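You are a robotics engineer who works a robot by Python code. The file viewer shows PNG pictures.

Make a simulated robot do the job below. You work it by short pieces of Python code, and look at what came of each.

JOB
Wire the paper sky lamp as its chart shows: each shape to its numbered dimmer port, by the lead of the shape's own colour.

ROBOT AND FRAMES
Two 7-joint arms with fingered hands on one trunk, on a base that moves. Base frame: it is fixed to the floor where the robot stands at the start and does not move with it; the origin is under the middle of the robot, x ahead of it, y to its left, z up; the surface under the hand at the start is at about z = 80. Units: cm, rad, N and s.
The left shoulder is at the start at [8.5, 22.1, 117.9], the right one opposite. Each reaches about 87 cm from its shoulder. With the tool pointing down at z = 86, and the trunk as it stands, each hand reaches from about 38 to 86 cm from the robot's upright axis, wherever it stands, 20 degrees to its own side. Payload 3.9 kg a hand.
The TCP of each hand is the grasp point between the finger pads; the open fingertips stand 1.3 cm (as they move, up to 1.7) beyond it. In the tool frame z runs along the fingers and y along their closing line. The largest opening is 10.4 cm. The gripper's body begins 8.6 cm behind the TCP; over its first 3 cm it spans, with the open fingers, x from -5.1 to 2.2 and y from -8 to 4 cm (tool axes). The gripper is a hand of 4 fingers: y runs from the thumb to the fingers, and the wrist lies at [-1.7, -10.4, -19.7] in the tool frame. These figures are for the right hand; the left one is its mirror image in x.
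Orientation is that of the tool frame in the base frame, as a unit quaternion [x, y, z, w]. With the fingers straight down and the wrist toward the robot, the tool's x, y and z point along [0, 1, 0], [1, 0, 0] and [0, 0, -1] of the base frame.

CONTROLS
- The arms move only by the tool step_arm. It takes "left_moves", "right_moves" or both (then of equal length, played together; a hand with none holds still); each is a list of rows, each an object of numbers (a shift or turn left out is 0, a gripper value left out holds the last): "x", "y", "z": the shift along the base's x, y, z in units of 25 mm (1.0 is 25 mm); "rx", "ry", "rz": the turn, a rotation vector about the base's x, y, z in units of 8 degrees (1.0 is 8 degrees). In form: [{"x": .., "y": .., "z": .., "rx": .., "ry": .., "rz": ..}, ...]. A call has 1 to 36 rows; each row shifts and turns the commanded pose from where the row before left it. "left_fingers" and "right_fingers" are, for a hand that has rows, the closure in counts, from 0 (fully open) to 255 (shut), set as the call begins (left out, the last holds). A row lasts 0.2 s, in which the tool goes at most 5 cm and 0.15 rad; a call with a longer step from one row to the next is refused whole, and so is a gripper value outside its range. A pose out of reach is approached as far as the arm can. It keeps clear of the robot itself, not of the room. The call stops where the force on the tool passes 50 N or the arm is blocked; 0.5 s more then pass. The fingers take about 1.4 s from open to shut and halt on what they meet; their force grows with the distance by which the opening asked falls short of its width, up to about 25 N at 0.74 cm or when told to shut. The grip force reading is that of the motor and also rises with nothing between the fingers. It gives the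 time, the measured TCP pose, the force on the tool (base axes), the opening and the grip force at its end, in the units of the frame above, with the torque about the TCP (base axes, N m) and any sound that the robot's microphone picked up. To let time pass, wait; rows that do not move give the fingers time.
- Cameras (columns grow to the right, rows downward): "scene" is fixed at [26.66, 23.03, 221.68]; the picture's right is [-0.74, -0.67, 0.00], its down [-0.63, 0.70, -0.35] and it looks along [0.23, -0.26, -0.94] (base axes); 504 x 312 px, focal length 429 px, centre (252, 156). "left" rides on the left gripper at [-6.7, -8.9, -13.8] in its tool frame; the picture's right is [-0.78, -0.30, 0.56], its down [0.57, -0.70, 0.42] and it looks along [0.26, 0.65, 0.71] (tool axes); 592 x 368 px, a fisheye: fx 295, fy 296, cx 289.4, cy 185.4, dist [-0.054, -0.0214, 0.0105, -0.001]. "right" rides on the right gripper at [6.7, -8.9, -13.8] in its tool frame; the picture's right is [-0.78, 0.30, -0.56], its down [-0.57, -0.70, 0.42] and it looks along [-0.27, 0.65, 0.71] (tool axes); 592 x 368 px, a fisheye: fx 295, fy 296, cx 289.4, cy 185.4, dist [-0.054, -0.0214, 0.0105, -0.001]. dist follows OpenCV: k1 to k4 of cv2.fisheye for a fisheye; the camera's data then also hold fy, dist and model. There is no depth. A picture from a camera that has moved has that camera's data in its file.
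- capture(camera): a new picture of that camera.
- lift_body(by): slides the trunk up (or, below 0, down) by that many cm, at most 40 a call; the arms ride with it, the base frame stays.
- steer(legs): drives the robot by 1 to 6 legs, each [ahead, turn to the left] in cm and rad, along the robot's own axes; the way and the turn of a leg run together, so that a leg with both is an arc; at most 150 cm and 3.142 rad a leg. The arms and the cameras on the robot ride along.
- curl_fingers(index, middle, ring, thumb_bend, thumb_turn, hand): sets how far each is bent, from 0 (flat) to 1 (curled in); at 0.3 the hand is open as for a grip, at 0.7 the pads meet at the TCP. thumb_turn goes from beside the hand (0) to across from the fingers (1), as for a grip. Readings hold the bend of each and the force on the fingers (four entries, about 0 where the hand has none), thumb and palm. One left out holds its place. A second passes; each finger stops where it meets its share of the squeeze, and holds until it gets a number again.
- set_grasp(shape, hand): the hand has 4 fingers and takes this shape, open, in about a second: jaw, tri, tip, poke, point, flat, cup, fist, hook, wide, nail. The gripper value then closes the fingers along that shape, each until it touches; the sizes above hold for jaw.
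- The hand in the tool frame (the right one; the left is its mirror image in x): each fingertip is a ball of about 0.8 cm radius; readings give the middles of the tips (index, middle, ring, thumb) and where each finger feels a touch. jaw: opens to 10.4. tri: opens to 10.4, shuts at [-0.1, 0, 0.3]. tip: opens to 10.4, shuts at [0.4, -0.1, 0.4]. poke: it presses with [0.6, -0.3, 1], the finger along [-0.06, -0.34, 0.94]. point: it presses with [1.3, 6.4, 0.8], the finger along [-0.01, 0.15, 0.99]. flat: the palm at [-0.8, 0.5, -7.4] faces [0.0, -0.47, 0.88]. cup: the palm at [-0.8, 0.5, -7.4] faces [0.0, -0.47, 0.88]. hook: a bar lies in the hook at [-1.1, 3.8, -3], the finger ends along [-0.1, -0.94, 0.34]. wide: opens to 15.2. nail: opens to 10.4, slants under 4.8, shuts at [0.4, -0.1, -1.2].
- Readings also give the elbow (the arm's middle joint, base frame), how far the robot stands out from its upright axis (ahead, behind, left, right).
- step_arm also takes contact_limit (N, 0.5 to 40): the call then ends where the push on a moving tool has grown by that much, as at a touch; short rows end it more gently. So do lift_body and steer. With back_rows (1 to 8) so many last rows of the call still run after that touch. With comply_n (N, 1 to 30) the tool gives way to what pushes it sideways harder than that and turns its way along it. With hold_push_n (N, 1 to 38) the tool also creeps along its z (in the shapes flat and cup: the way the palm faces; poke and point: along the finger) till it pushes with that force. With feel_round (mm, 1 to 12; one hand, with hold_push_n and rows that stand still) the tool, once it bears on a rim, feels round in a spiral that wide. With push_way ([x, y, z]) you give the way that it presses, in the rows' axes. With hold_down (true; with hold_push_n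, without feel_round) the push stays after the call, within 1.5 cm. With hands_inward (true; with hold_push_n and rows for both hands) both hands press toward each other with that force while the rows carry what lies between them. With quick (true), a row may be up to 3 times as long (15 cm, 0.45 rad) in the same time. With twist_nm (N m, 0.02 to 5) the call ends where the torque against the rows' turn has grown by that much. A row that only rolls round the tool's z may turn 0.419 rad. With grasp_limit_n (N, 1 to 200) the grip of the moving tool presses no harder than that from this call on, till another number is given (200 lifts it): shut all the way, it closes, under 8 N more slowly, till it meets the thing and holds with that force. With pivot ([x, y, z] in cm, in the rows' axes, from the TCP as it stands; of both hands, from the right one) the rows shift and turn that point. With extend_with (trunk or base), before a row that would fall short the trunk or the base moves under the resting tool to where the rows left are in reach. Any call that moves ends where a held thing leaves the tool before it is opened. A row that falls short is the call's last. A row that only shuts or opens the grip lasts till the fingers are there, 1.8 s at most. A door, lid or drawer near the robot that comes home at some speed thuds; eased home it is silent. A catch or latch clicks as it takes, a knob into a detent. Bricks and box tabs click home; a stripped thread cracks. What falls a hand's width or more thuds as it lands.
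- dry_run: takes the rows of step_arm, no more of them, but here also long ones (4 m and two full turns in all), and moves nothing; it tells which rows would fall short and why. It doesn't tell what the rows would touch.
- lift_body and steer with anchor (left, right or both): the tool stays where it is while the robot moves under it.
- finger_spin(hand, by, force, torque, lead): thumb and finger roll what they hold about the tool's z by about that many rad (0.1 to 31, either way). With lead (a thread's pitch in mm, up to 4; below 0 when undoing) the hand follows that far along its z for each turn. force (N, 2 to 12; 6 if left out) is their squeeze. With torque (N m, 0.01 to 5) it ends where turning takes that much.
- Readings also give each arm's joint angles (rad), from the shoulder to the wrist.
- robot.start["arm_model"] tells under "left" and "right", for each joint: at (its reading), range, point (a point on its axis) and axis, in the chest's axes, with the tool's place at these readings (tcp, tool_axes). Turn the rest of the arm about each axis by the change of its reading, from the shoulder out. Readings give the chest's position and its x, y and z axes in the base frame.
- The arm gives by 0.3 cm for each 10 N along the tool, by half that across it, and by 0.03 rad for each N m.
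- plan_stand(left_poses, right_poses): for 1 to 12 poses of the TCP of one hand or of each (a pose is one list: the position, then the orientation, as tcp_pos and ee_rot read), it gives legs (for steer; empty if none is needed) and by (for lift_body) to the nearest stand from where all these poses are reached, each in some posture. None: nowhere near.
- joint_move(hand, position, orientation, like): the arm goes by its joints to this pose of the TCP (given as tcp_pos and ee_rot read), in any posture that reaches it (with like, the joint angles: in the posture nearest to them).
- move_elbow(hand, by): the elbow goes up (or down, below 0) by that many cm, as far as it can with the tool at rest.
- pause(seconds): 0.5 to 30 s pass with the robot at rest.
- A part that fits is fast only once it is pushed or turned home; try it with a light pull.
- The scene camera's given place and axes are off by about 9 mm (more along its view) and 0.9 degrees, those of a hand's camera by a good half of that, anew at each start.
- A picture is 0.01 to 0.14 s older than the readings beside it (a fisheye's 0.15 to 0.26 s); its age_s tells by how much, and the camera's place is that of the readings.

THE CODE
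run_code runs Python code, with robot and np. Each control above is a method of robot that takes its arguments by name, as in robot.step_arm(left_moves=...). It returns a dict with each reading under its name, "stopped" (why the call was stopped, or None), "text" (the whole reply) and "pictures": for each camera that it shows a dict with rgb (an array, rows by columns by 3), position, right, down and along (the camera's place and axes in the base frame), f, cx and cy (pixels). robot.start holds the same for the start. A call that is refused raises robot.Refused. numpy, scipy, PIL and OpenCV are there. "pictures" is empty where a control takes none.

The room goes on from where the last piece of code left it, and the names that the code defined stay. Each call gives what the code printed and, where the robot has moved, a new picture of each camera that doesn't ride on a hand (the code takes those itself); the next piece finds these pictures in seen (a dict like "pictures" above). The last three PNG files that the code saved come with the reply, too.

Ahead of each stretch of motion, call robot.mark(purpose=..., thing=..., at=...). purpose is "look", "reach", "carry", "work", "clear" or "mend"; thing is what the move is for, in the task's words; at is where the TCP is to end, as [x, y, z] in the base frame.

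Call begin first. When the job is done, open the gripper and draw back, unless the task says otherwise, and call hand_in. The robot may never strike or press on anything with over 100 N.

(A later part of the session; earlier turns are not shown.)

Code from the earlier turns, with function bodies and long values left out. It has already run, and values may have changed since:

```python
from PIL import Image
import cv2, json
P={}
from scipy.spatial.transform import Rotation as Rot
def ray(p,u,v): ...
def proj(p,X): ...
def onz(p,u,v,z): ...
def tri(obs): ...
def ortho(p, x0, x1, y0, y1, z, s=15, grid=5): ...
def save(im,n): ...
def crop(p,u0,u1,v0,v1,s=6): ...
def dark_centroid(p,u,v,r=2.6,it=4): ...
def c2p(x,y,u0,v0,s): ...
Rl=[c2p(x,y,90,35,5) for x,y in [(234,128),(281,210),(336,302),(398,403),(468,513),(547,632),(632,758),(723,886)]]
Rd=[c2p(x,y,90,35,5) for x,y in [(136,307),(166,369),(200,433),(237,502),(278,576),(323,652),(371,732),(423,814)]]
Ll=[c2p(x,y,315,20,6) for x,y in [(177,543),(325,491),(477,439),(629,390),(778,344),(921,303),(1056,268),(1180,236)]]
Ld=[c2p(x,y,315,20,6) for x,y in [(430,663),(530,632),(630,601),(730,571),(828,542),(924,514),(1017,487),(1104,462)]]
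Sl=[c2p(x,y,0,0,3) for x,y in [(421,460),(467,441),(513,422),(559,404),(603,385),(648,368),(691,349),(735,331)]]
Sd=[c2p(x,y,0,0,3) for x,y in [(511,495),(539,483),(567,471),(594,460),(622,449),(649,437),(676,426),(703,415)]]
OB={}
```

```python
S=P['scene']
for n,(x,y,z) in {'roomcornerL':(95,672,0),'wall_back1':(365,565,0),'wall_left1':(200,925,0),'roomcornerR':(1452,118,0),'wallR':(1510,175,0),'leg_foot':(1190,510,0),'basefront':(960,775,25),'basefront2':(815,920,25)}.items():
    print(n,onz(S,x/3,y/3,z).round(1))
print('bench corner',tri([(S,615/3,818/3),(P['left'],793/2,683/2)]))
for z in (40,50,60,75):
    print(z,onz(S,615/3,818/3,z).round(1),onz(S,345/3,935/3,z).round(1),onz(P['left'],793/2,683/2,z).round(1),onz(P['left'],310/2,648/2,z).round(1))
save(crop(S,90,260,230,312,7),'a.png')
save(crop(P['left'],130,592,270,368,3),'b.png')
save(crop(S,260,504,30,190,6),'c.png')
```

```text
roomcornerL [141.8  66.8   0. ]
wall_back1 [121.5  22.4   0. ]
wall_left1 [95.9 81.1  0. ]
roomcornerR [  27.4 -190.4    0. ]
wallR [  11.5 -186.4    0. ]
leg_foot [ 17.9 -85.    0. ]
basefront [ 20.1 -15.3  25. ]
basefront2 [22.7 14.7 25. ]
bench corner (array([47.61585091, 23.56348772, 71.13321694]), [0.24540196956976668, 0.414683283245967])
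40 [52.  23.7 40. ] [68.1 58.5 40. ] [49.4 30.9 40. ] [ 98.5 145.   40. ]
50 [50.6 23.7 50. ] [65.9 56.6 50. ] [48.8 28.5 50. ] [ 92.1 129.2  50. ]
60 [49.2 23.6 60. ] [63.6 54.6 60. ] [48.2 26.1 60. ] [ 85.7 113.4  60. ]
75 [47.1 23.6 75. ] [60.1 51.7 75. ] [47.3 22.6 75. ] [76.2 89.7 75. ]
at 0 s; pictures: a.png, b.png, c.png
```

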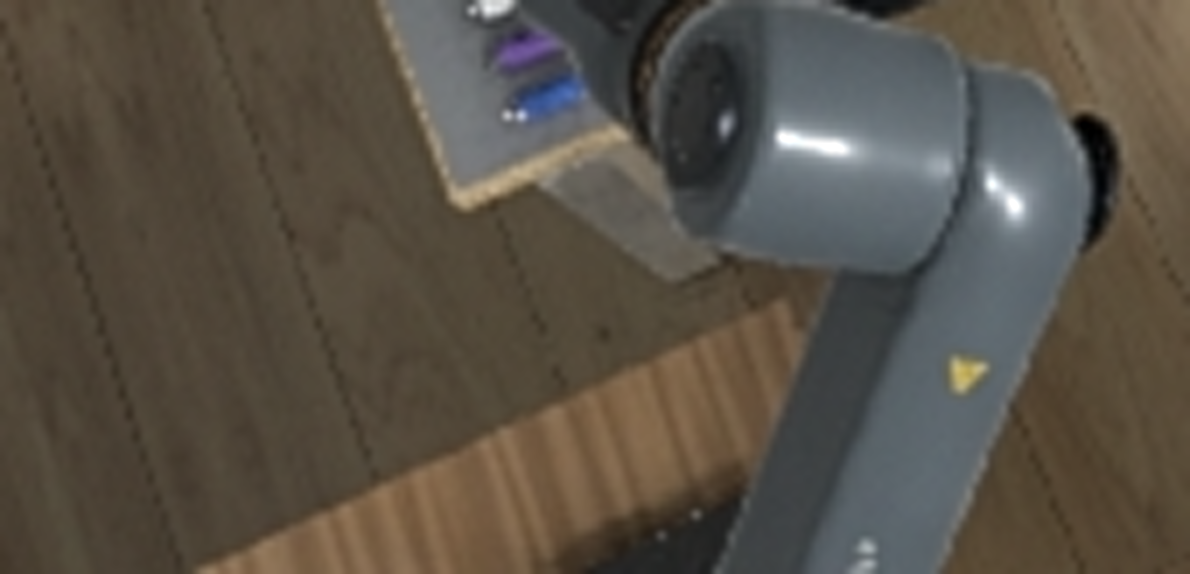

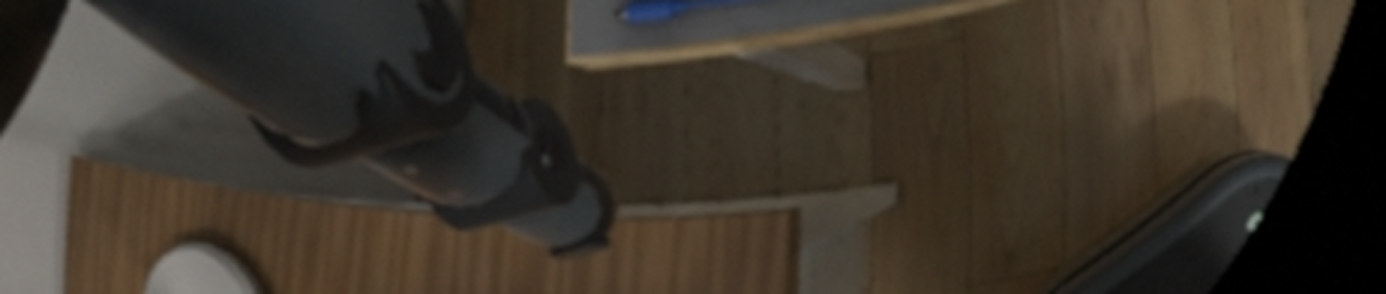

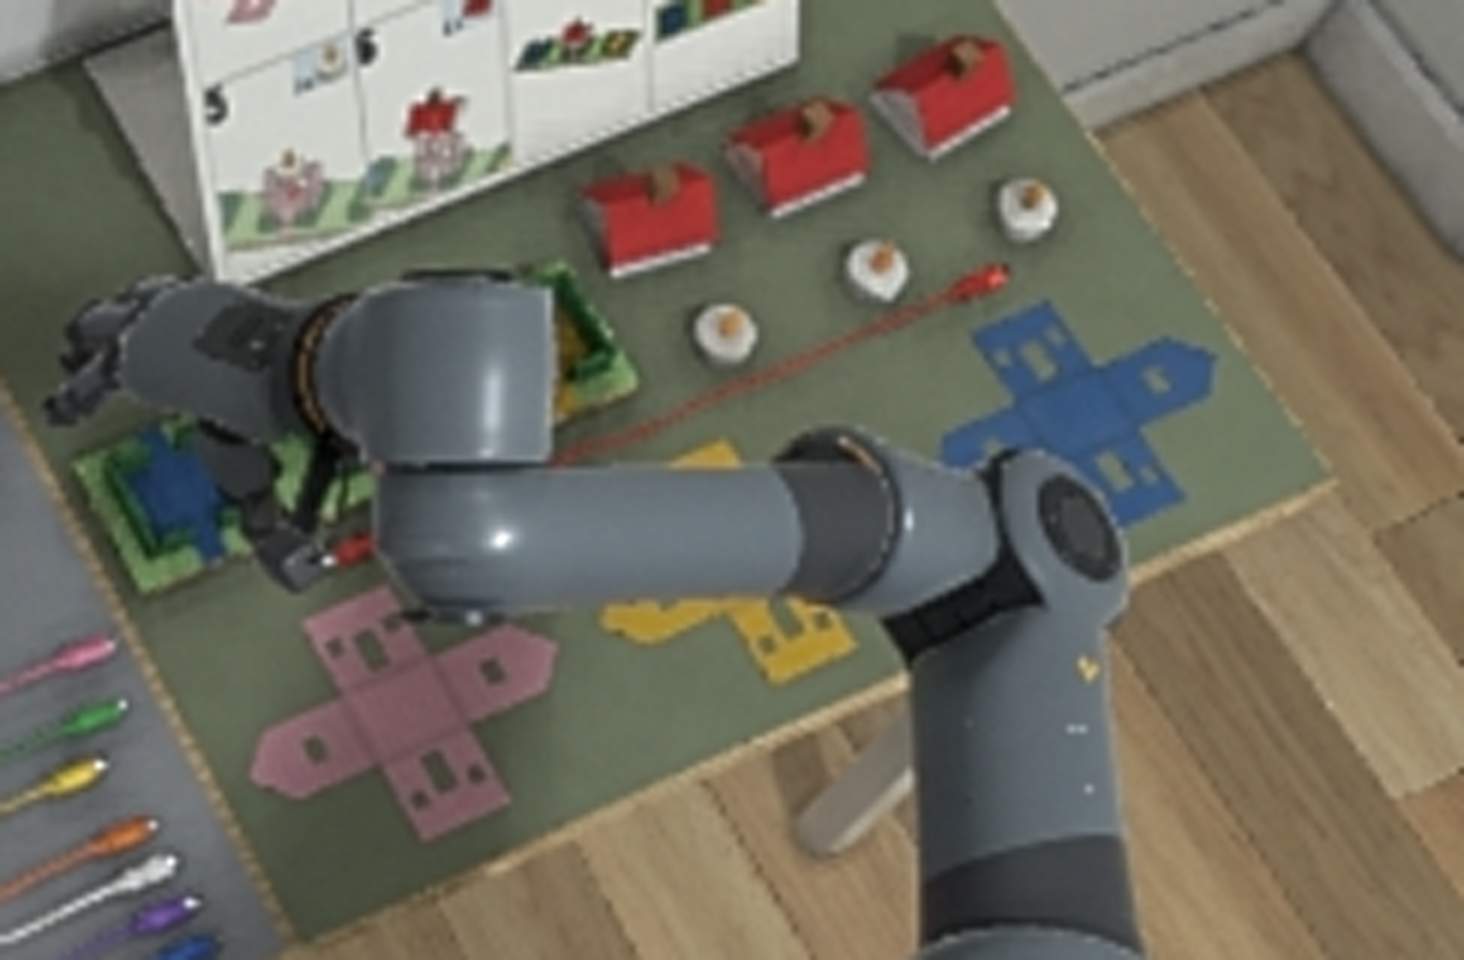

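```python
from scipy.optimize import least_squares
AM=robot.start['arm_model']
TH=-0.405
A=np.array([np.cos(TH),np.sin(TH),0]); Lf=np.array([-np.sin(TH),np.cos(TH),0]); Z=np.array([0,0,1.])
def T(a,l,z): return a*A+l*Lf+z*Z
def toT(X): X=np.asarray(X); return np.stack([X@A,X@Lf,X@Z],-1)
def rodr(ax,t):
    K=np.array([[0,-ax[2],ax[1]],[ax[2],0,-ax[0]],[-ax[1],ax[0],0]])
    return np.eye(3)+np.sin(t)*K+(1-np.cos(t))*K@K
MD={h:dict(at=np.array(m['at']),rng=np.array(m['range']),pt=np.array(m['point']),ax=np.array(m['axis'])/np.linalg.norm(m['axis'],axis=1)[:,None],tcp=np.array(m['tcp']),R=np.array(m['tool_axes']).T) for h,m in AM.items()}
def fk(h,q,full=False):
    m=MD[h]; R=np.eye(3); t=np.zeros(3); pts=[]; axs=[]
    for i in range(7):
        pts.append(R@m['pt'][i]+t); axs.append(R@m['ax'][i])
        Ri=rodr(m['ax'][i],q[i]-m['at'][i]); ti=m['pt'][i]-Ri@m['pt'][i]
        t=R@ti+t; R=R@Ri
    p=R@m['tcp']+t; Rt=R@m['R']
    return (p,Rt,np.array(pts),np.array(axs)) if full else (p,Rt)
def ik(h,p,R,q0=None,n=60):
    m=MD[h]; q=(m['at'] if q0 is None else q0).copy(); lo,hi=m['rng'].T; mid=(lo+hi)/2; half=(hi-lo)/2
    for it in range(n):
        pp,Rt,pts,axs=fk(h,q,True)
        e=np.r_[(p-pp)/30,Rot.from_matrix(R@Rt.T).as_rotvec()]
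        J=np.r_[np.cross(axs,pp-pts).T/30,axs.T]
        Ji=J.T@np.linalg.inv(J@J.T+2e-3*np.eye(6))
        g=-((q-mid)/half)**5/half*0.3
        dq=Ji@e+(np.eye(7)-np.linalg.pinv(J)@J)@g*(it<n-10)
        dq*=min(1,0.3/max(abs(dq).max(),1e-9))
        q=np.clip(q+dq,lo,hi)
    pp,Rt,pts,axs=fk(h,q,True)
    return q,np.linalg.norm(p-pp)+30*np.linalg.norm(Rot.from_matrix(R@Rt.T).as_rotvec()),np.minimum(q-lo,hi-q).min(),pts
SG={'right':1,'left':-1}
def R_pick(h,pin,beta):
    # pin: horizontal unit vector the plug points along; fingers lean by beta toward it; index side toward the pin
    b=np.radians(beta); z=np.sin(b)*pin-np.cos(b)*Z; x=SG[h]*(np.cos(b)*pin+np.sin(b)*Z)
    return np.c_[x,np.cross(z,x),z]
def R_ins(h,yaw,alpha):
    # fingers point along heading yaw (deg from table-ahead, + left), alpha from straight down; index side down
    y=np.radians(yaw); hv=np.cos(y)*A+np.sin(y)*Lf; a=np.radians(alpha)
    z=np.sin(a)*hv-np.cos(a)*Z; x=SG[h]*(-np.sin(a)*Z-np.cos(a)*hv)
    return np.c_[x,np.cross(z,x),z]
def ikw(h,p,R,stand,q0=None):
    x,y,th,dz=stand; Rb=rodr(Z,th)
    return ik(h,Rb.T@(p-np.array([x,y,117.3+dz])),Rb.T@R,q0)
tasks=[('right',T(67,45,80.8),R_pick('right',Lf,35)),('right',T(47,46,80.8),R_pick('right',Lf,35)),('right',T(65.5,-19,80.8),R_pick('right',Lf,35)),
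 ('left',T(66,-1,80.8),R_pick('left',-Lf,35)),('left',T(46,1,80.8),R_pick('left',-Lf,35)),
 ('right',T(79,43,85),R_ins('right',0,55)),('right',T(79,4,85),R_ins('right',0,55)),('right',T(71,35,84),R_ins('right',0,55)),('right',T(71,12,84),R_ins('right',0,55)),
 ('left',T(79,43,85),R_ins('left',0,55)),('left',T(79,4,85),R_ins('left',0,55)),('left',T(71,35,84),R_ins('left',0,55)),('left',T(71,12,84),R_ins('left',0,55))]
for stand in [(0,0,0,0),(12,0,0,0),(18,0,0,0),(15,0,-0.2,0),(12,0,0,-8),(12,0,0,8)]:
    print(stand)
    for h,p,R in tasks:
        q,e,mg,pts=ikw(h,p,R,stand)
        print('  ',h,toT(p).round(0),'err %.1f margin %.2f'%(e,mg),q.round(2),'elb',pts[3].round(0),'wr',pts[5].round(0))
```

```text
.97  0.31] elb [ -6. -36. -22.] wr [ 26. -51. -21.]
   left [66. -1. 81.] err 0.0 margin 0.56 [ 0.83  0.16 -1.29  1.45  0.43 -0.7   1.4 ] elb [ 30.  21. -19.] wr [ 44. -11. -21.]
   left [46.  1. 81.] err 0.0 margin 0.40 [ 0.28  0.44 -1.33  2.11 -0.02 -0.95  1.39] elb [ 16.  32. -26.] wr [ 26.  -1. -21.]
   right [79. 43. 85.] err 0.0 margin 0.54 [ 1.14  0.14 -1.4   0.78  0.03 -0.5   0.32] elb [ 35. -18. -12.] wr [ 60.   5. -20.]
   right [79.  4. 85.] err 0.0 margin 0.62 [ 0.2   1.11 -0.7   1.89  0.05 -0.37 -0.12] elb [ 14. -47. -14.] wr [ 44. -31. -20.]
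   right [71. 35. 84.] err 0.0 margin 0.86 [ 0.9   0.46 -1.33  1.45 -0.16 -0.81  0.32] elb [ 32. -29. -15.] wr [ 49.   1. -21.]
   right [71. 12. 84.] err 0.0 margin 0.51 [ 0.3   1.02 -0.93  2.   -0.26 -0.61  0.14] elb [ 16. -45. -16.] wr [ 40. -21. -21.]
   left [79. 43. 85.] err 0.0 margin 0.61 [ 1.23  0.57 -1.84  0.64  0.29  0.79  0.04] elb [36. 30. -7.] wr [ 68.  24. -20.]
   left [79.  4. 85.] err 0.0 margin 0.53 [ 1.26  0.13 -1.64  1.03  0.31 -0.06 -0.04] elb [35. 17. -9.] wr [ 52. -12. -20.]
   left [71. 35. 84.] err 0.0 margin 0.75 [ 1.24  0.9  -1.81  1.47  0.56  0.32 -0.36] elb [33. 38. -3.] wr [ 57.  20. -21.]
   left [71. 12. 84.] err 0.0 margin 0.91 [ 1.05  0.51 -1.52  1.54  0.2  -0.19 -0.17] elb [ 34.  29. -12.] wr [ 48.  -1. -21.]
(18, 0, 0, 0)
   right [67. 45. 81.] err 0.0 margin 0.54 [ 0.7   0.14 -1.1   1.34 -0.09 -1.05  2.01] elb [ 27. -21. -21.] wr [ 47.   7. -21.]
   right [47. 46. 81.] err 0.0 margin 0.36 [ 0.49 -0.04 -1.34  1.52 -0.37 -1.38  2.18] elb [ 21. -17. -25.] wr [ 29.  16. -21.]
   right [ 66. -19.  81.] err 0.0 margin 0.30 [-0.62  0.3   0.55  2.21  1.12 -1.1   0.14] elb [ -9. -31. -23.] wr [ 20. -51. -21.]
   left [66. -1. 81.] err 0.0 margin 0.58 [ 0.72  0.18 -1.33  1.61  0.26 -0.8   1.49] elb [ 28.  22. -21.] wr [ 38. -11. -21.]
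   left [46.  1. 81.] err 0.0 margin 0.34 [ 0.16  0.44 -1.43  2.17 -0.21 -0.99  1.42] elb [ 12.  32. -27.] wr [ 20.  -1. -21.]
   right [79. 43. 85.] err 0.0 margin 0.70 [ 1.04  0.3  -1.38  1.17 -0.06 -0.72  0.34] elb [ 34. -23. -13.] wr [ 54.   5. -20.]
   right [79.  4. 85.] err 0.0 margin 0.46 [-0.02  1.18 -0.6   2.05 -0.13 -0.37  0.  ] elb [  9. -48. -13.] wr [ 38. -31. -20.]
   right [71. 35. 84.] err 0.0 margin 0.85 [ 0.82  0.53 -1.36  1.66 -0.23 -0.95  0.35] elb [ 30. -31. -17.] wr [ 43.   1. -21.]
   right [71. 12. 84.] err 0.0 margin 0.35 [ 0.15  1.1  -0.92  2.16 -0.41 -0.66  0.22] elb [ 12. -47. -15.] wr [ 34. -21. -21.]
   left [79. 43. 85.] err 0.0 margin 0.70 [ 1.27  0.85 -1.86  1.21  0.42  0.53 -0.16] elb [34. 37. -3.] wr [ 62.  24. -20.]
   left [79.  4. 85.] err 0.0 margin 0.61 [ 1.16  0.21 -1.58  1.3   0.13 -0.25  0.02] elb [ 35.  20. -11.] wr [ 46. -12. -20.]
   left [71. 35. 84.] err 0.0 margin 0.76 [ 1.1   1.04 -1.67  1.75  0.57  0.15 -0.51] elb [29. 42. -4.] wr [ 51.  20. -21.]
   left [71. 12. 84.] err 0.0 margin 0.79 [ 0.94  0.55 -1.5   1.73  0.05 -0.33 -0.11] elb [ 32.  31. -14.] wr [ 42.  -1. -21.]
(15, 0, -0.2, 0)
   right [67. 45. 81.] err 0.0 margin 0.32 [ 1.01 -0.08 -1.34  0.97  0.15 -0.85  2.1 ] elb [ 31. -13. -16.] wr [ 47.  17. -21.]
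   right [47. 46. 81.] err 0.0 margin 0.23 [ 0.73 -0.18 -1.48  1.33 -0.16 -1.26  2.24] elb [ 25. -12. -21.] wr [ 28.  22. -21.]
   right [ 66. -19.  81.] err 0.0 margin 0.41 [-0.44  0.74  0.15  2.11  1.09 -0.84  0.43] elb [ -2. -42. -20.] wr [ 33. -45. -21.]
   left [66. -1. 81.] err 0.0 margin 0.74 [ 0.59  0.34 -1.15  1.71  0.23 -0.83  1.46] elb [ 25.  28. -22.] wr [ 42.  -3. -21.]
   left [46.  1. 81.] err 0.0 margin 0.28 [ 0.07  0.55 -1.28  2.23 -0.24 -0.97  1.49] elb [ 10.  35. -26.] wr [ 23.   3. -21.]
   right [79. 43. 85.] err 0.0 margin 0.25 [ 1.27 -0.15 -1.62  0.55  0.13 -0.39  0.42] elb [ 32.  -9. -10.] wr [ 54.  16. -20.]
   right [79.  4. 85.] err 0.0 margin 0.65 [ 0.45  0.99 -0.95  1.86  0.09 -0.4  -0.19] elb [ 20. -44. -15.] wr [ 47. -22. -20.]
   right [71. 35. 84.] err 0.0 margin 0.65 [ 1.    0.25 -1.46  1.36 -0.14 -0.78  0.34] elb [ 33. -22. -15.] wr [ 45.  10. -21.]
   right [71. 12. 84.] err 0.0 margin 0.55 [ 0.49  0.87 -1.13  1.96 -0.22 -0.63  0.06] elb [ 21. -41. -17.] wr [ 40. -13. -21.]
   left [79. 43. 85.] err 0.0 margin 0.78 [ 1.15  1.1  -1.78  1.28  0.43  0.54 -0.19] elb [29. 43. -3.] wr [ 59.  36. -20.]
   left [79.  4. 85.] err 0.0 margin 0.86 [ 1.04  0.46 -1.45  1.43  0.14 -0.3  -0.05] elb [ 34.  28. -12.] wr [ 51.  -2. -20.]
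   left [71. 35. 84.] err 0.0 margin 0.71 [ 0.9   1.27 -1.51  1.8   0.54  0.18 -0.5 ] elb [23. 47. -4.] wr [ 49.  30. -21.]
   left [71. 12. 84.] err 0.0 margin 0.70 [ 0.79  0.77 -1.36  1.81  0.03 -0.34 -0.12] elb [ 28.  38. -14.] wr [ 45.   8. -21.]
(12, 0, 0, -8)
   right [67. 45. 81.] err 0.0 margin 0.58 [ 0.94  0.17 -1.06  1.29  0.17 -1.09  1.95] elb [ 32. -21. -16.] wr [ 53.   7. -13.]
   right [47. 46. 81.] err 0.0 margin 0.43 [ 0.81  0.02 -1.27  1.59 -0.06 -1.47  2.18] elb [ 29. -17. -20.] wr [ 35.  16. -13.]
   right [ 66. -19.  81.] err 0.0 margin 0.26 [-0.5   0.51  0.56  2.26  1.1  -1.17  0.43] elb [ -5. -37. -22.] wr [ 26. -51. -13.]
   left [66. -1. 81.] err 0.0 margin 0.62 [ 0.94  0.22 -1.23  1.62  0.53 -0.86  1.43] elb [ 32.  22. -16.] wr [ 44. -11. -13.]
   left [46.  1. 81.] err 0.0 margin 0.22 [ 0.41  0.43 -1.29  2.29  0.09 -1.17  1.42] elb [ 20.  31. -25.] wr [ 26.  -1. -13.]
   right [79. 43. 85.] err 0.0 margin 0.67 [ 1.23  0.27 -1.34  1.04  0.22 -0.67  0.16] elb [ 36. -21.  -8.] wr [ 60.   5. -12.]
   right [79.  4. 85.] err 0.0 margin 0.45 [ 0.26  1.27 -0.63  2.07  0.3  -0.48 -0.19] elb [ 14. -49.  -9.] wr [ 44. -31. -12.]
   right [71. 35. 84.] err 0.0 margin 0.88 [ 1.02  0.55 -1.3   1.63  0.04 -0.93  0.23] elb [ 34. -31. -12.] wr [ 49.   1. -13.]
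   right [71. 12. 84.] err 0.0 margin 0.31 [ 0.39  1.15 -0.88  2.2  -0.02 -0.74  0.05] elb [ 17. -47. -12.] wr [ 40. -21. -13.]
   left [79. 43. 85.] err 0.0 margin 0.88 [ 0.98  0.58 -0.61  1.07  1.77 -0.94 -2.12] elb [ 33.  32. -10.] wr [ 68.  24. -12.]
   left [79.  4. 85.] err 0.0 margin 0.65 [ 1.41  0.25 -1.59  1.28  0.63 -0.2  -0.23] elb [37. 19. -4.] wr [ 52. -12. -12.]
   left [71. 35. 84.] err 0.0 margin 0.61 [ 1.5   1.   -1.96  1.64  0.7   0.31 -0.34] elb [33. 38.  4.] wr [ 57.  20. -13.]
   left [71. 12. 84.] err 0.0 margin 0.78 [ 1.17  0.6  -1.46  1.74  0.48 -0.32 -0.32] elb [35. 31. -7.] wr [ 48.  -1. -13.]
(12, 0, 0, 8)
   right [67. 45. 81.] err 0.0 margin 0.37 [ 0.84 -0.03 -1.18  0.74 -0.07 -0.67  2.15] elb [ 29. -16. -19.] wr [ 53.   7. -29.]
   right [47. 46. 81.] err 0.0 margin 0.31 [ 0.55 -0.09 -1.33  1.15 -0.36 -1.08  2.29] elb [ 22. -16. -24.] wr [ 35.  16. -29.]
   right [ 66. -19.  81.] err 0.0 margin 0.59 [-0.56  0.65  0.21  1.91  1.17 -0.66  0.25] elb [ -6. -39. -20.] wr [ 26. -51. -29.]
   left [66. -1. 81.] err 0.0 margin 0.46 [ 0.75  0.06 -1.35  1.19  0.36 -0.51  1.38] elb [ 28.  19. -21.] wr [ 44. -11. -29.]
   left [46.  1. 81.] err 0.0 margin 0.64 [ 0.18  0.4  -1.33  1.88 -0.11 -0.73  1.37] elb [ 13.  31. -27.] wr [ 26.  -1. -29.]
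   right [79. 43. 85.] err 0.7 margin 0.16 [ 1.24 -0.09 -2.41  0.27  0.07 -0.2   1.32] elb [ 33. -13. -12.] wr [ 59.   4. -27.]
   right [79.  4. 85.] err 0.0 margin 0.87 [ 0.15  0.92 -0.71  1.65 -0.19 -0.23 -0.06] elb [ 13. -44. -18.] wr [ 44. -31. -28.]
   right [71. 35. 84.] err 0.0 margin 0.74 [ 0.8   0.34 -1.35  1.18 -0.38 -0.66  0.48] elb [ 30. -26. -19.] wr [ 49.   1. -29.]
   right [71. 12. 84.] err 0.0 margin 0.77 [ 0.21  0.85 -0.93  1.75 -0.52 -0.46  0.25] elb [ 15. -42. -20.] wr [ 40. -21. -29.]
   left [79. 43. 85.] err 3.5 margin 0.00 [ 1.26  0.32 -2.57  0.49  1.22  0.94 -0.23] elb [ 36.  24. -10.] wr [ 67.  24. -27.]
   left [79.  4. 85.] err 0.0 margin 0.32 [ 1.07 -0.09 -1.58  0.63  0.09  0.13 -0.03] elb [ 31.  13. -15.] wr [ 52. -12. -28.]
   left [71. 35. 84.] err 0.0 margin 0.90 [ 1.01  0.73 -1.67  1.19  0.32  0.4  -0.29] elb [ 32.  35. -11.] wr [ 57.  20. -29.]
   left [71. 12. 84.] err 0.0 margin 0.77 [ 0.88  0.37 -1.49  1.25 -0.11 -0.03 -0.03] elb [ 31.  27. -17.] wr [ 48.  -1. -29.]
at 0 s; pictures: none, as the robot has not moved
```

```python
LOG=[]
def show(r,h,extra=True):
    print('t',r['time_s'],'stopped',r['stopped'])
    p=np.array(r[h+'_tcp_pos'])
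    print(h,'tcp',p,'T',toT(p).round(2),'F',r[h+'_wrist_force'],'M',r[h+'_wrist_torque'],'w',r[h+'_gripper_width'],'gf',r[h+'_grip_force'])
    if extra: print(' bend',r[h+'_bend'],'ff',r[h+'_finger forces'],'tips',r[h+'_fingertips'],'\n q',r[h+'_joint angles'],'elb',r[h+'_elbow'])
PICS=[]
def cap(c,tag=''):
    r=robot.capture(camera=c); p=r['pictures'][c]; p['cam']=c; p['tag']=tag
    p['r']={k:v for k,v in r.items() if k not in('pictures','text')}
    PICS.append(p); return p
def up(p,s=2): return cv2.resize(p['rgb'],None,fx=s,fy=s,interpolation=cv2.INTER_CUBIC)
for c in ['left','right','scene']: P[c]=cap(c,'start')
print(P['right']['r'].keys())
robot.mark(purpose='reach',thing='plug of the pink lead',at=[79.5,15,81])
r=robot.set_grasp(shape='tip',hand='right')
show(r,'right'); print(r['text'])
p=cap('right','tip'); save(up(p),'a.png')
```

```text
dict_keys(['stopped', 'taken'])
t 0.9 stopped None
right tcp [ 55.26 -25.01 113.33] T [ 60.64  -1.21 113.33] F [-0.7, 0.7, 0.8] M [0.01, 0.01, -0.01] w 9.82 gf 0.0
 bend [0.32, 0.9, 0.93, 0.3, 0.98] ff [0.0, 0.0, 0.0, 0.1, 0.0, 0.0] tips [[1.21, 5.77, 0.31], [-1.13, -0.35, -4.07], [-3.03, -0.7, -5.09], [-0.03, -6.0, 0.13]] 
 q [0.756, 1.176, -0.248, 2.173, 1.112, -1.707, 0.852] elb [23.43, -46.3, 112.84]
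time_s: 0.9
left_tcp_pos: [53.41, 17.74, 111.1]
left_ee_rot: [0.707, 0.707, 0.0, 0.0]
left_wrist_force: [-0.3, -1.0, 0.7]
left_wrist_torque: [0.01, -0.01, -0.01]
left_gripper_width: 10.39
left_grip_force: 0.1
left_shape: jaw
left_bend: [0.3, 0.3, 0.3, 0.3, 0.98]
left_finger forces: [0.1, 0.0, 0.0, 0.0, 0.1, 0.1]
left_fingertips: [[-1.12, 5.91, 0.32], [1.04, 5.97, 0.39], [3.42, 6.05, 0.08], [-0.04, -6.03, 0.07]]
left_joint angles: [0.853, 1.082, -0.428, 2.276, 1.025, -1.763, 1.049]
left_elbow: [26.31, 44.0, 112.1]
right_tcp_pos: [55.26, -25.01, 113.33]
right_ee_rot: [0.707, 0.707, 0.0, -0.001]
right_wrist_force: [-0.7, 0.7, 0.8]
right_wrist_torque: [0.01, 0.01, -0.01]
right_gripper_width: 9.82
right_grip_force: 0.0
right_shape: tip
right_bend: [0.32, 0.9, 0.93, 0.3, 0.98]
right_finger forces: [0.0, 0.0, 0.0, 0.1, 0.0, 0.0]
right_fingertips: [[1.21, 5.77, 0.31], [-1.13, -0.35, -4.07], [-3.03, -0.7, -5.09], [-0.03, -6.0, 0.13]]
right_joint angles: [0.756, 1.176, -0.248, 2.173, 1.112, -1.707, 0.852]
right_elbow: [23.43, -46.3, 112.84]
trunk travel left (down, up): [-62.5, 31.5]
robot x, y, heading: [0.12, -0.07, -0.001]
stands out: [62.0, 23.5, 51.8, 54.3]
chest position: [-0.04, -0.04, 117.31]
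chest axes: [[1.0, 0.0, -0.0001], [0.0, 1.0, 0.0], [0.0001, 0.0, 1.0]]
at 1 s; pictures: scene, a.png
```

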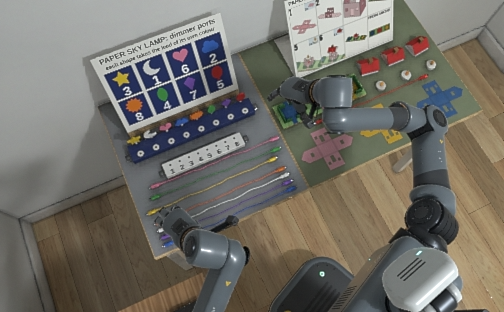

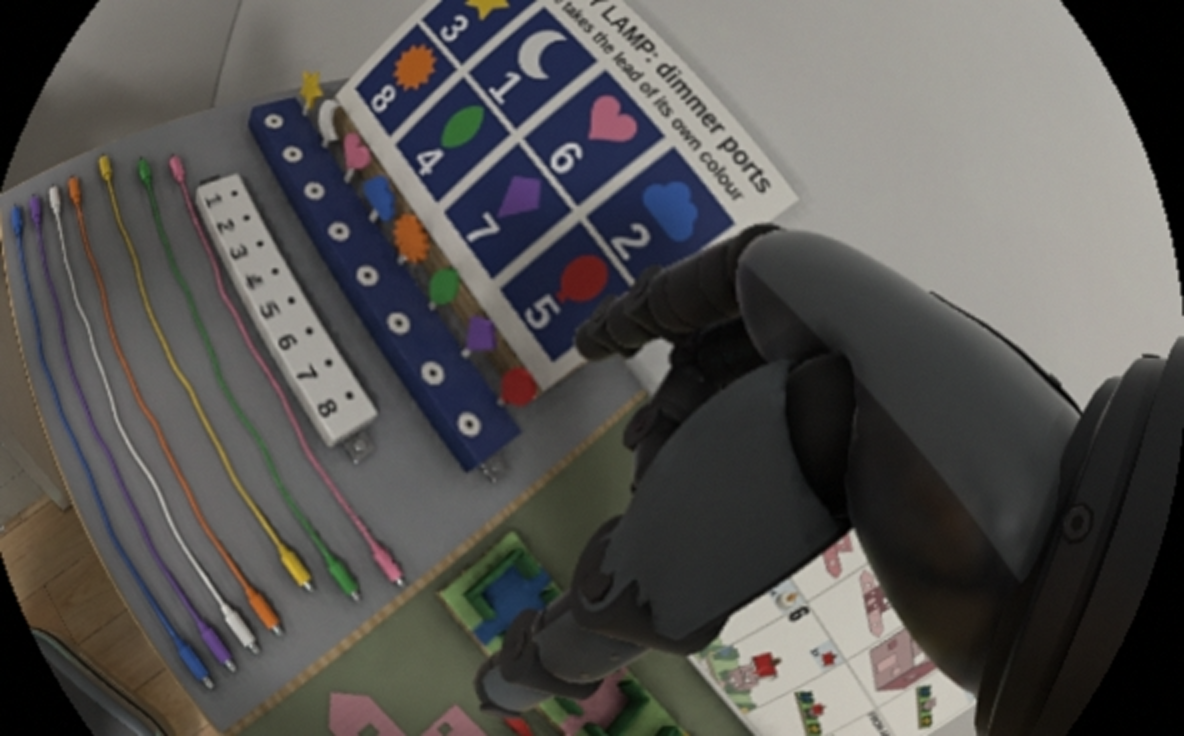

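```python
for n,(x,y,z) in {'foot tip':(858,668,3),'foot tip2':(852,680,0),'desk leg':(838,700,0),'table leg':(835,598,0),'base1':(1105,643,22),'base2':(965,735,22),'base3':(1040,672,22)}.items():
    X=onz(P['left'],x/2,y/2,z); print(n,X.round(1),toT(X).round(1))
for stand in [(14,0,0,0),(17,0,0,0)]:
    print(stand)
    for l in (12,22,35.5):
        for yaw in (0,-20,-35):
            q,e,mg,pts=ikw('right',T(71,l,84),R_ins('right',yaw,55),stand)
            print('  ',l,yaw,'err %.1f margin %.2f'%(e,mg),q.round(2),'elb',pts[3].round(0),'wr',pts[5].round(0))
```

```text
foot tip [47.4 26.2  3. ] [33.2 42.7  3. ]
foot tip2 [45.7 28.8  0. ] [30.7 44.4  0. ]
desk leg [43.2 33.1  0. ] [26.6 47.4  0. ]
table leg [64.1 24.5  0. ] [49.3 47.7  0. ]
base1 [ 20.6 -17.1  22. ] [25.7 -7.6 22. ]
base2 [24. 12. 22.] [17.3 20.5 22. ]
base3 [25.5 -4.  22. ] [25.   6.4 22. ]
(14, 0, 0, 0)
   12 0 err 0.0 margin 0.46 [ 0.25  1.04 -0.93  2.06 -0.31 -0.63  0.17] elb [ 15. -46. -15.] wr [ 38. -21. -21.]
   12 -20 err 0.0 margin 0.49 [ 0.43  0.94 -1.12  2.03 -0.37 -1.1   0.42] elb [ 19. -43. -16.] wr [ 38. -14. -21.]
   12 -35 err 0.0 margin 0.57 [ 0.55  0.81 -1.2   1.95 -0.32 -1.41  0.54] elb [ 23. -40. -17.] wr [ 39. -10. -21.]
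   22 0 err 0.0 margin 0.63 [ 0.56  0.82 -1.16  1.89 -0.27 -0.79  0.22] elb [ 23. -40. -17.] wr [ 42. -11. -21.]
   22 -20 err 0.0 margin 0.71 [ 0.71  0.69 -1.3   1.81 -0.27 -1.22  0.47] elb [ 27. -36. -17.] wr [ 42.  -5. -21.]
   22 -35 err 0.0 margin 0.52 [ 0.81  0.56 -1.36  1.69 -0.18 -1.49  0.62] elb [ 30. -32. -16.] wr [ 43.  -0. -21.]
   35.5 0 err 0.0 margin 0.88 [ 0.88  0.47 -1.35  1.51 -0.18 -0.86  0.34] elb [ 31. -29. -16.] wr [ 47.   1. -21.]
   35.5 -20 err 0.0 margin 0.71 [ 1.01  0.31 -1.45  1.36 -0.09 -1.21  0.57] elb [ 33. -24. -14.] wr [ 47.   7. -21.]
   35.5 -35 err 0.0 margin 0.56 [ 1.12  0.15 -1.53  1.17  0.07 -1.41  0.73] elb [ 34. -19. -13.] wr [ 48.  12. -21.]
(17, 0, 0, 0)
   12 0 err 0.0 margin 0.38 [ 0.17  1.08 -0.92  2.13 -0.38 -0.65  0.21] elb [ 13. -47. -15.] wr [ 35. -21. -21.]
   12 -20 err 0.0 margin 0.41 [ 0.35  0.96 -1.11  2.11 -0.43 -1.13  0.41] elb [ 17. -44. -17.] wr [ 35. -14. -21.]
   12 -35 err 0.0 margin 0.49 [ 0.46  0.81 -1.18  2.02 -0.39 -1.45  0.51] elb [ 21. -40. -19.] wr [ 36. -10. -21.]
   22 0 err 0.0 margin 0.54 [ 0.5   0.85 -1.17  1.98 -0.32 -0.84  0.24] elb [ 22. -41. -17.] wr [ 39. -11. -21.]
   22 -20 err 0.0 margin 0.62 [ 0.65  0.7  -1.3   1.89 -0.32 -1.27  0.46] elb [ 26. -37. -18.] wr [ 39.  -5. -21.]
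   22 -35 err 0.0 margin 0.46 [ 0.75  0.57 -1.35  1.78 -0.24 -1.55  0.6 ] elb [ 28. -33. -18.] wr [ 40.  -0. -21.]
   35.5 0 err 0.0 margin 0.90 [ 0.84  0.5  -1.36  1.61 -0.21 -0.93  0.35] elb [ 31. -31. -16.] wr [ 44.   1. -21.]
   35.5 -20 err 0.0 margin 0.72 [ 0.97  0.34 -1.46  1.47 -0.12 -1.29  0.58] elb [ 33. -25. -15.] wr [ 44.   7. -21.]
   35.5 -35 err 0.0 margin 0.51 [ 1.09  0.19 -1.54  1.29  0.05 -1.5   0.75] elb [ 34. -20. -13.] wr [ 45.  12. -21.]
at 1 s; pictures: none, as the robot has not moved
```

```python
ST={}
def upd(r):
    ST.update({k:v for k,v in r.items() if k not in('pictures',)}); LOG.append({k:v for k,v in r.items() if k not in('pictures',)}); return r
def pose(h): return np.array(ST[h+'_tcp_pos'],float),Rot.from_quat(ST[h+'_ee_rot']).as_matrix()
def cap(c,tag=''):
    r=robot.capture(camera=c); p=r['pictures'][c]; p['cam']=c; p['tag']=tag
    if c!='scene': p['pose']=pose(c); p['tips']=np.array(ST[c+'_fingertips'])
    PICS.append(p); return p
for c in ('left','right'):
    P[c]['pose']=(np.array(robot.start[c+'_tcp_pos']),Rot.from_quat(robot.start[c+'_ee_rot']).as_matrix())
robot.mark(purpose='reach',thing='leads on the table',at=[70.3,-25,113.3])
r=upd(robot.steer(legs=[[15,0]]))
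print(r['text'])
pl=cap('left','drive'); pr=cap('right','drive')
save(up(pl),'a.png'); save(up(pr),'b.png')
```

```text
time_s: 2.4
left_tcp_pos: [68.21, 17.54, 111.34]
left_ee_rot: [0.708, 0.707, 0.001, 0.002]
left_wrist_force: [-0.7, -1.1, 0.5]
left_wrist_torque: [0.02, -0.04, -0.03]
left_gripper_width: 10.39
left_grip_force: 0.0
left_shape: jaw
left_bend: [0.3, 0.3, 0.3, 0.3, 0.98]
left_finger forces: [0.0, 0.0, 0.0, 0.1, 0.0, 0.0]
left_fingertips: [[-1.12, 5.91, 0.32], [1.04, 5.97, 0.39], [3.42, 6.05, 0.08], [-0.04, -6.03, 0.07]]
left_joint angles: [0.853, 1.082, -0.428, 2.276, 1.025, -1.763, 1.049]
left_elbow: [41.71, 44.12, 112.12]
right_tcp_pos: [70.03, -25.09, 113.44]
right_ee_rot: [0.707, 0.707, 0.001, 0.0]
right_wrist_force: [-0.6, 0.3, -0.3]
right_wrist_torque: [0.01, -0.08, -0.02]
right_gripper_width: 9.8
right_grip_force: 0.1
right_shape: tip
right_bend: [0.32, 0.93, 0.95, 0.3, 0.98]
right_finger forces: [0.1, 0.1, 0.0, 0.0, 0.1, 0.0]
right_fingertips: [[1.21, 5.77, 0.31], [-1.05, -0.43, -4.55], [-3.08, -0.71, -5.35], [-0.03, -6.0, 0.13]]
right_joint angles: [0.756, 1.176, -0.248, 2.173, 1.112, -1.707, 0.852]
right_elbow: [38.26, -46.41, 112.64]
trunk travel left (down, up): [-62.5, 31.5]
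robot x, y, heading: [15.39, -0.3, -0.007]
stands out: [61.7, 23.5, 51.8, 54.3]
chest position: [14.88, -0.03, 117.24]
chest axes: [[1.0, -0.0021, 0.0026], [0.0021, 1.0, 0.0001], [-0.0026, 0.0, 1.0]]
at 2 s; pictures: scene, a.png, b.png
```

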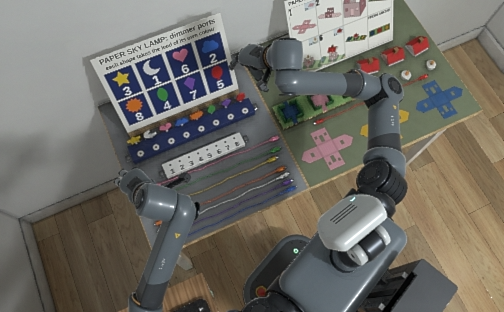

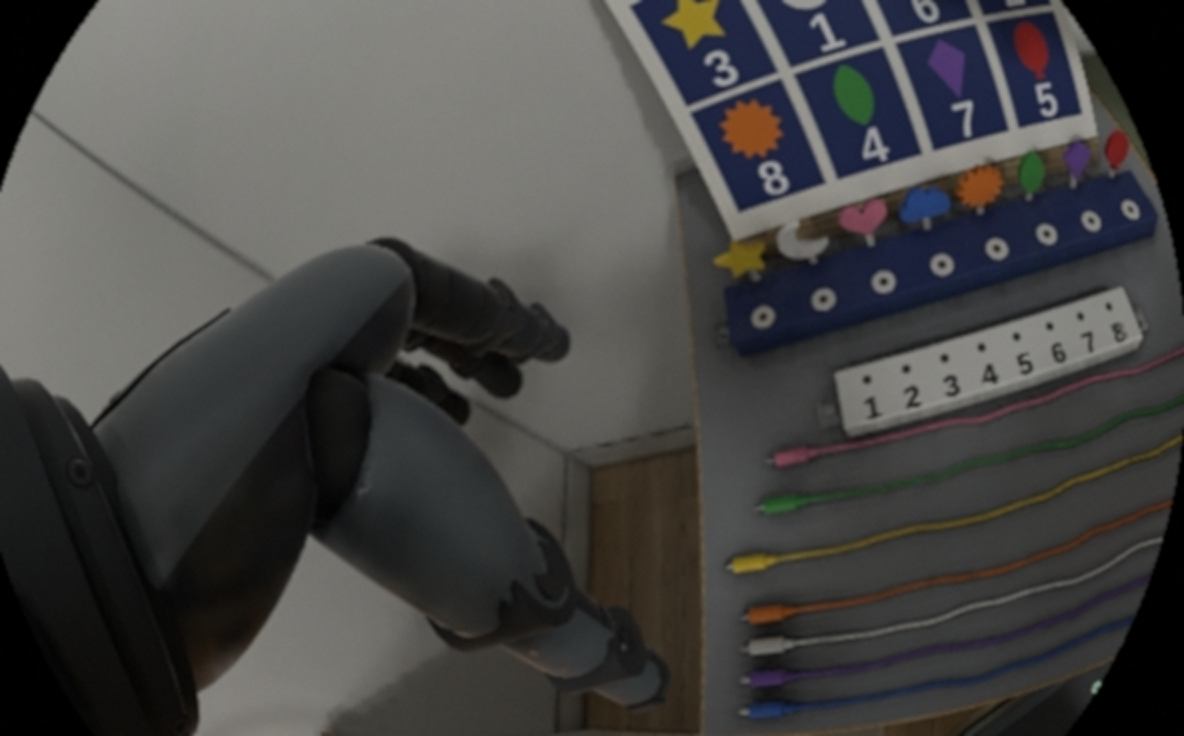

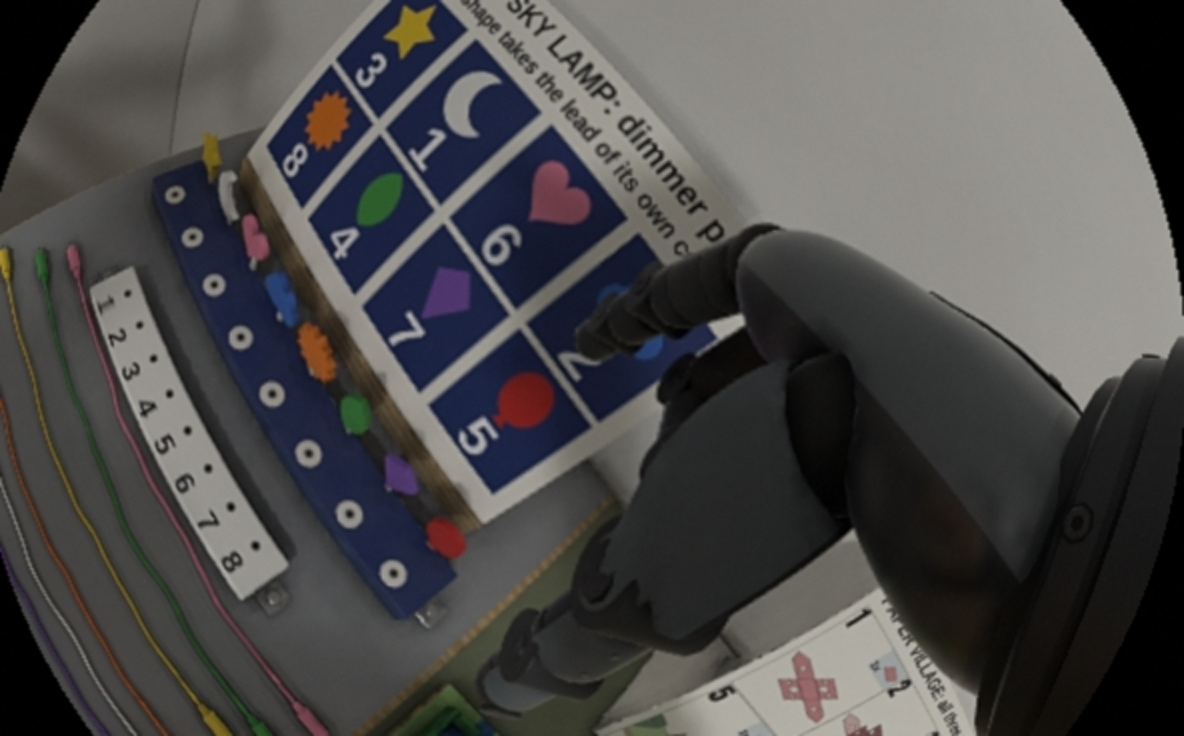

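```python
# nominal camera mounts from the start data
MOUNT={}
for c in ('left','right'):
    p=P[c]; t,R=p['pose']; Rc=np.c_[p['right'],p['down'],p['along']]
    MOUNT[c]=(R.T@(p['position']-t),R.T@Rc); print(c,MOUNT[c][0].round(2),MOUNT[c][1].T.round(3))
for p in (pl,pr):
    t,R=p['pose']; Rc=np.c_[p['right'],p['down'],p['along']]; print((R.T@(p['position']-t)).round(2),(R.T@Rc).T.round(3))
def vcam(c,t,R):
    v=dict(P[c]); v['position']=t+R@MOUNT[c][0]; Rc=R@MOUNT[c][1]; v['right'],v['down'],v['along']=Rc.T; return v
R0=np.array([[0,1,0],[1,0,0],[0,0,-1.]])
def Rdown(yaw): return rodr(Z,TH+np.radians(yaw))@R0
def rv(v,deg): return rodr(np.asarray(v,float)/np.linalg.norm(v),np.radians(deg))
keys={'p1':T(71,35.6,82),'p8':T(71,12,82),'pinkL':T(66.6,44,80.6),'blueL':T(46,47,80.6),'s0':T(79,43,83),'s7':T(79,4,83),'pinkR':T(65,-1,80.6),'blueR':T(46,1,80.6)}
stand=(14.9,0,0,0)
for t,R in [(T(56,63,94),Rdown(-45)),(T(56,63,94),Rdown(-65)),(T(60,62,98),rv(A,-20)@Rdown(-50)),(T(62,60,98),rv(A,-25)@Rdown(-40)),(T(62,60,96),rv(A,-20)@Rdown(-55))]:
    v=vcam('left',t,R); q,e,mg,pts=ikw('left',t,R,stand)
    print(toT(v['position']).round(0),'err %.1f mg %.2f'%(e,mg),q.round(2),{k:tuple(proj(v,X).round(0)) for k,X in keys.items()})
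```

```text
left [ -6.88  -9.05 -13.77] [[-0.776 -0.296  0.557]
 [ 0.572 -0.702  0.425]
 [ 0.265  0.648  0.714]]
right [  6.61  -8.96 -13.73] [[-0.775  0.297 -0.559]
 [-0.574 -0.701  0.423]
 [-0.266  0.649  0.713]]
[ -6.79  -8.92 -13.84] [[-0.775 -0.297  0.558]
 [ 0.573 -0.702  0.423]
 [ 0.265  0.648  0.714]]
[  6.51  -8.96 -13.86] [[-0.776  0.295 -0.558]
 [-0.572 -0.701  0.425]
 [-0.266  0.649  0.713]]
[ 45.  65. 108.] err 0.0 mg 0.62 [ 0.73  1.14 -0.46  1.38  1.79 -1.39 -0.96] {'p1': (np.float64(317.0), np.float64(73.0)), 'p8': (np.float64(349.0), np.float64(-3.0)), 'pinkL': (np.float64(330.0), np.float64(119.0)), 'blueL': (np.float64(482.0), np.float64(143.0)), 's0': (np.float64(259.0), np.float64(110.0)), 's7': (np.float64(325.0), np.float64(-14.0)), 'pinkR': (np.float64(384.0), np.float64(-27.0)), 'blueR': (np.float64(459.0), np.float64(-32.0))}
[ 46.  68. 108.] err 0.0 mg 0.43 [ 0.94  1.08 -0.66  1.14  1.92 -1.58 -1.35] {'p1': (np.float64(262.0), np.float64(111.0)), 'p8': (np.float64(276.0), np.float64(35.0)), 'pinkL': (np.float64(286.0), np.float64(149.0)), 'blueL': (np.float64(434.0), np.float64(122.0)), 's0': (np.float64(215.0), np.float64(159.0)), 's7': (np.float64(251.0), np.float64(31.0)), 'pinkR': (np.float64(303.0), np.float64(4.0)), 'blueR': (np.float64(372.0), np.float64(-21.0))}
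[ 49.  69. 110.] err 0.0 mg 0.30 [ 1.09  0.88 -0.47  0.69  1.93 -1.71 -1.17] {'p1': (np.float64(348.0), np.float64(161.0)), 'p8': (np.float64(380.0), np.float64(93.0)), 'pinkL': (np.float64(359.0), np.float64(206.0)), 'blueL': (np.float64(500.0), np.float64(231.0)), 's0': (np.float64(287.0), np.float64(188.0)), 's7': (np.float64(357.0), np.float64(79.0)), 'pinkR': (np.float64(413.0), np.float64(72.0)), 'blueR': (np.float64(482.0), np.float64(70.0))}
[ 51.  66. 110.] err 0.0 mg 0.41 [ 1.    0.87 -0.39  0.82  1.91 -1.6  -0.93] {'p1': (np.float64(374.0), np.float64(178.0)), 'p8': (np.float64(418.0), np.float64(110.0)), 'pinkL': (np.float64(376.0), np.float64(229.0)), 'blueL': (np.float64(512.0), np.float64(286.0)), 's0': (np.float64(306.0), np.float64(194.0)), 's7': (np.float64(396.0), np.float64(90.0)), 'pinkR': (np.float64(454.0), np.float64(94.0)), 'blueR': (np.float64(524.0), np.float64(107.0))}
[ 51.  68. 108.] err 0.0 mg 0.24 [ 1.2   0.72 -0.4   0.44  1.77 -1.77 -1.34] {'p1': (np.float64(342.0), np.float64(165.0)), 'p8': (np.float64(369.0), np.float64(93.0)), 'pinkL': (np.float64(358.0), np.float64(211.0)), 'blueL': (np.float64(512.0), np.float64(223.0)), 's0': (np.float64(279.0), np.float64(197.0)), 's7': (np.float64(343.0), np.float64(81.0)), 'pinkR': (np.float64(401.0), np.float64(70.0)), 'blueR': (np.float64(472.0), np.float64(63.0))}
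at 2 s; pictures: none, as the robot has not moved
```

```python
from scipy.spatial.transform import Slerp
from scipy.ndimage import gaussian_filter1d
def plan(start,wps,v=3.6,w=0.115,n=None,smooth=0.8):
    ps=np.array([start[0]]+[a for a,b in wps]); Rs=Rot.from_matrix([start[1]]+[b for a,b in wps])
    d=np.maximum(np.linalg.norm(np.diff(ps,axis=0),axis=1)/v,(Rs[1:]*Rs[:-1].inv()).magnitude()/w); d=np.maximum(d,1e-3)
    s=np.r_[0,np.cumsum(d)]; tot=s[-1]
    M=400; u=np.linspace(0,tot,M)
    pp=np.stack([np.interp(u,s,ps[:,i]) for i in range(3)],1)
    qq=Slerp(s,Rs)(np.clip(u,0,tot)).as_quat()
    for i in range(1,M):
        if qq[i]@qq[i-1]<0: qq[i]*=-1
    if len(wps)>1 and smooth>0:
        sg=min(smooth/tot*M,M/8); 
        def sm(a):
            e=np.r_[2*a[0]-a[:0:-1],a,2*a[-1]-a[-2::-1]]
            return gaussian_filter1d(e,sg,axis=0)[M-1:2*M-1]
        pp=sm(pp); qq=sm(qq)
    if n is None: n=int(np.ceil(tot+(1.6 if tot>1.5 else 0.3)))
    if n>=3:
        sp=np.ones(n); sp[0]=sp[-1]=0.45
        if n>=6: sp[0]=sp[-1]=0.35; sp[1]=sp[-2]=0.8
    else: sp=np.ones(n)
    f=np.cumsum(sp)/sp.sum()*(M-1); idx=np.arange(M)
    P_=np.stack([np.interp(f,idx,pp[:,i]) for i in range(3)],1); Q_=Rot.from_quat(np.stack([np.interp(f,idx,qq[:,i]) for i in range(4)],1))
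    rows=[]; p0=ps[0]; r0=Rs[0]
    for i in range(n):
        dp=(P_[i]-p0)/2.5; dr=np.degrees((Q_[i]*r0.inv()).as_rotvec())/8
        rows.append(dict(zip(['x','y','z','rx','ry','rz'],[round(float(a),5) for a in np.r_[dp,dr]]))); p0=P_[i]; r0=Q_[i]
    return rows
def mkrows(moves,**kw):
    rows={h:plan(pose(h),w,**kw) for h,w in moves.items()}
    n=max(len(r) for r in rows.values())
    kw=dict(kw); kw['n']=n
    return {h+'_moves':plan(pose(h),w,**kw) for h,w in moves.items()}
def dry(moves,**kw):
    r=robot.dry_run(**mkrows(moves,**kw)); print(r['text'])
def go(moves,v=3.6,w=0.115,n=None,smooth=0.8,**kw):
    a=mkrows(moves,v=v,w=w,n=n,smooth=smooth)
    r=upd(robot.step_arm(**a,**kw))
    for h,wp in moves.items():
        p,R=pose(h); print(h,'rows',len(a[h+'_moves']),'err',toT(p-wp[-1][0]).round(2),'rot %.3f'%Rot.from_matrix(R@wp[-1][1].T).magnitude())
    if r['stopped']: print('STOPPED',r['stopped'])
    ex=extra(r)
    if ex: print('   >>',ex)
    return r
KNOWN=('time_s','left_','right_','trunk travel','robot x','stands out','chest ')
def extra(r): return [l for l in r['text'].split('\n') if l.strip() and not l.startswith(KNOWN)]
LPARK=(T(57,64,92),rv(A,-22)@Rdown(-40))
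print(ikw('left',*LPARK,stand)[:3]); v=vcam('left',*LPARK); print(toT(v['position']),{k:proj(v,X).round(0).tolist() for k,X in keys.items()})
Rp=R_pick('right',Lf,35)
RMID=(T(62,24,96),Rot.from_matrix([pose('right')[1],Rp]).mean(weights=[0.3,0.7]).as_matrix())
v=vcam('right',*RMID); print(toT(v['position']),{k:proj(v,X).round(0).tolist() for k,X in keys.items()})
dry({'left':[(T(57,58,106),rv(A,-10)@Rdown(-10)),LPARK],'right':[RMID]})
```

```text
(array([ 0.87652871,  0.91590274, -0.37103881,  0.81070481,  1.90263469,
       -1.60051281, -1.08542695]), np.float64(6.38641687915124e-14), np.float64(0.40661719200244795))
[ 45.64491904  69.66535596 104.56247102] {'p1': [350.0, 120.0], 'p8': [397.0, 65.0], 'pinkL': [351.0, 162.0], 'blueL': [495.0, 207.0], 's0': [285.0, 137.0], 's7': [377.0, 51.0], 'pinkR': [434.0, 53.0], 'blueR': [503.0, 60.0]}
[ 52.68214724  23.13565382 110.9948233 ] {'p1': [213.0, 199.0], 'p8': [388.0, 283.0], 'pinkL': [144.0, 200.0], 'blueL': [41.0, 301.0], 's0': [202.0, 136.0], 's7': [449.0, 252.0], 'pinkR': [452.0, 356.0], 'blueR': [391.0, 482.0]}
every row is in reach
left fingertips at the last pose, as now bent (base frame): [[79.6, 30.8, 93.3], [81.6, 31.6, 92.6], [83.8, 32.7, 92.3], [75.1, 41.4, 90.3]]
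right fingertips at the last pose, as now bent (base frame): [[72.6, -2.9, 96.3], [65.4, -5.1, 99.6], [64.5, -7.0, 99.5], [60.9, -0.7, 95.7]]
at 2 s; pictures: scene
```

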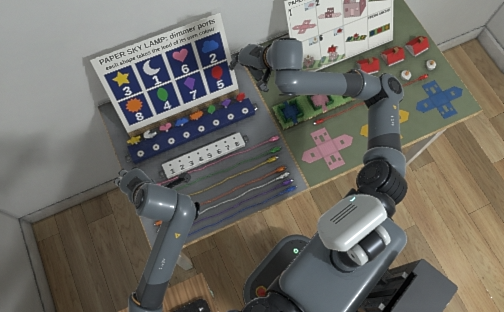

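```python
robot.mark(purpose='reach',thing='plug of the orange lead',at=RMID[0].round(1).tolist())
r=go({'left':[(T(57,58,106),rv(A,-10)@Rdown(-10)),LPARK],'right':[RMID]},right_fingers=200)
show(r,'right'); show(r,'left')
pl=cap('left','park'); pr=cap('right','mid')
save(up(pl),'a.png'); save(up(pr),'b.png')
```

```text
left rows 12 err [ 0.2   0.05 -0.21] rot 0.007
right rows 12 err [ 0.22 -0.   -0.17] rot 0.005
   >> ["left joints allow a turn about the tool's z of: [0.175, -3.316]", "right joints allow a turn about the tool's z of: [1.222, -1.396]"]
t 5.3 stopped None
right tcp [66.64 -2.46 95.83] T [62.22 24.   95.83] F [-0.2, -0.2, 0.1] M [0.0, -0.01, 0.0] w 2.06 gf 0.0
 bend [0.62, 0.93, 0.95, 0.64, 1.0] ff [0.1, 0.1, 0.0, 0.0, 0.0, 0.0] tips [[0.77, 1.78, 0.35], [-1.05, -0.43, -4.55], [-3.08, -0.71, -5.35], [-0.09, -2.0, 0.25]] 
 q [0.592, 0.728, -0.873, 2.302, 0.288, -1.529, 1.696] elb [39.96, -38.02, 99.71]
t 5.3 stopped None
left tcp [77.81 36.33 91.79] T [57.2  64.05 91.79] F [0.0, 0.5, 0.0] M [-0.03, 0.0, 0.02] w 10.39 gf 0.0
 bend [0.3, 0.3, 0.3, 0.3, 0.98] ff [0.1, 0.0, 0.0, 0.0, 0.1, 0.0] tips [[-1.12, 5.91, 0.32], [1.04, 5.97, 0.39], [3.42, 6.05, 0.08], [-0.04, -6.03, 0.07]] 
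 q [0.841, 0.834, -0.166, 0.824, 1.71, -1.674, -1.061] elb [44.44, 39.89, 108.21]
at 5 s; pictures: scene, a.png, b.png
```

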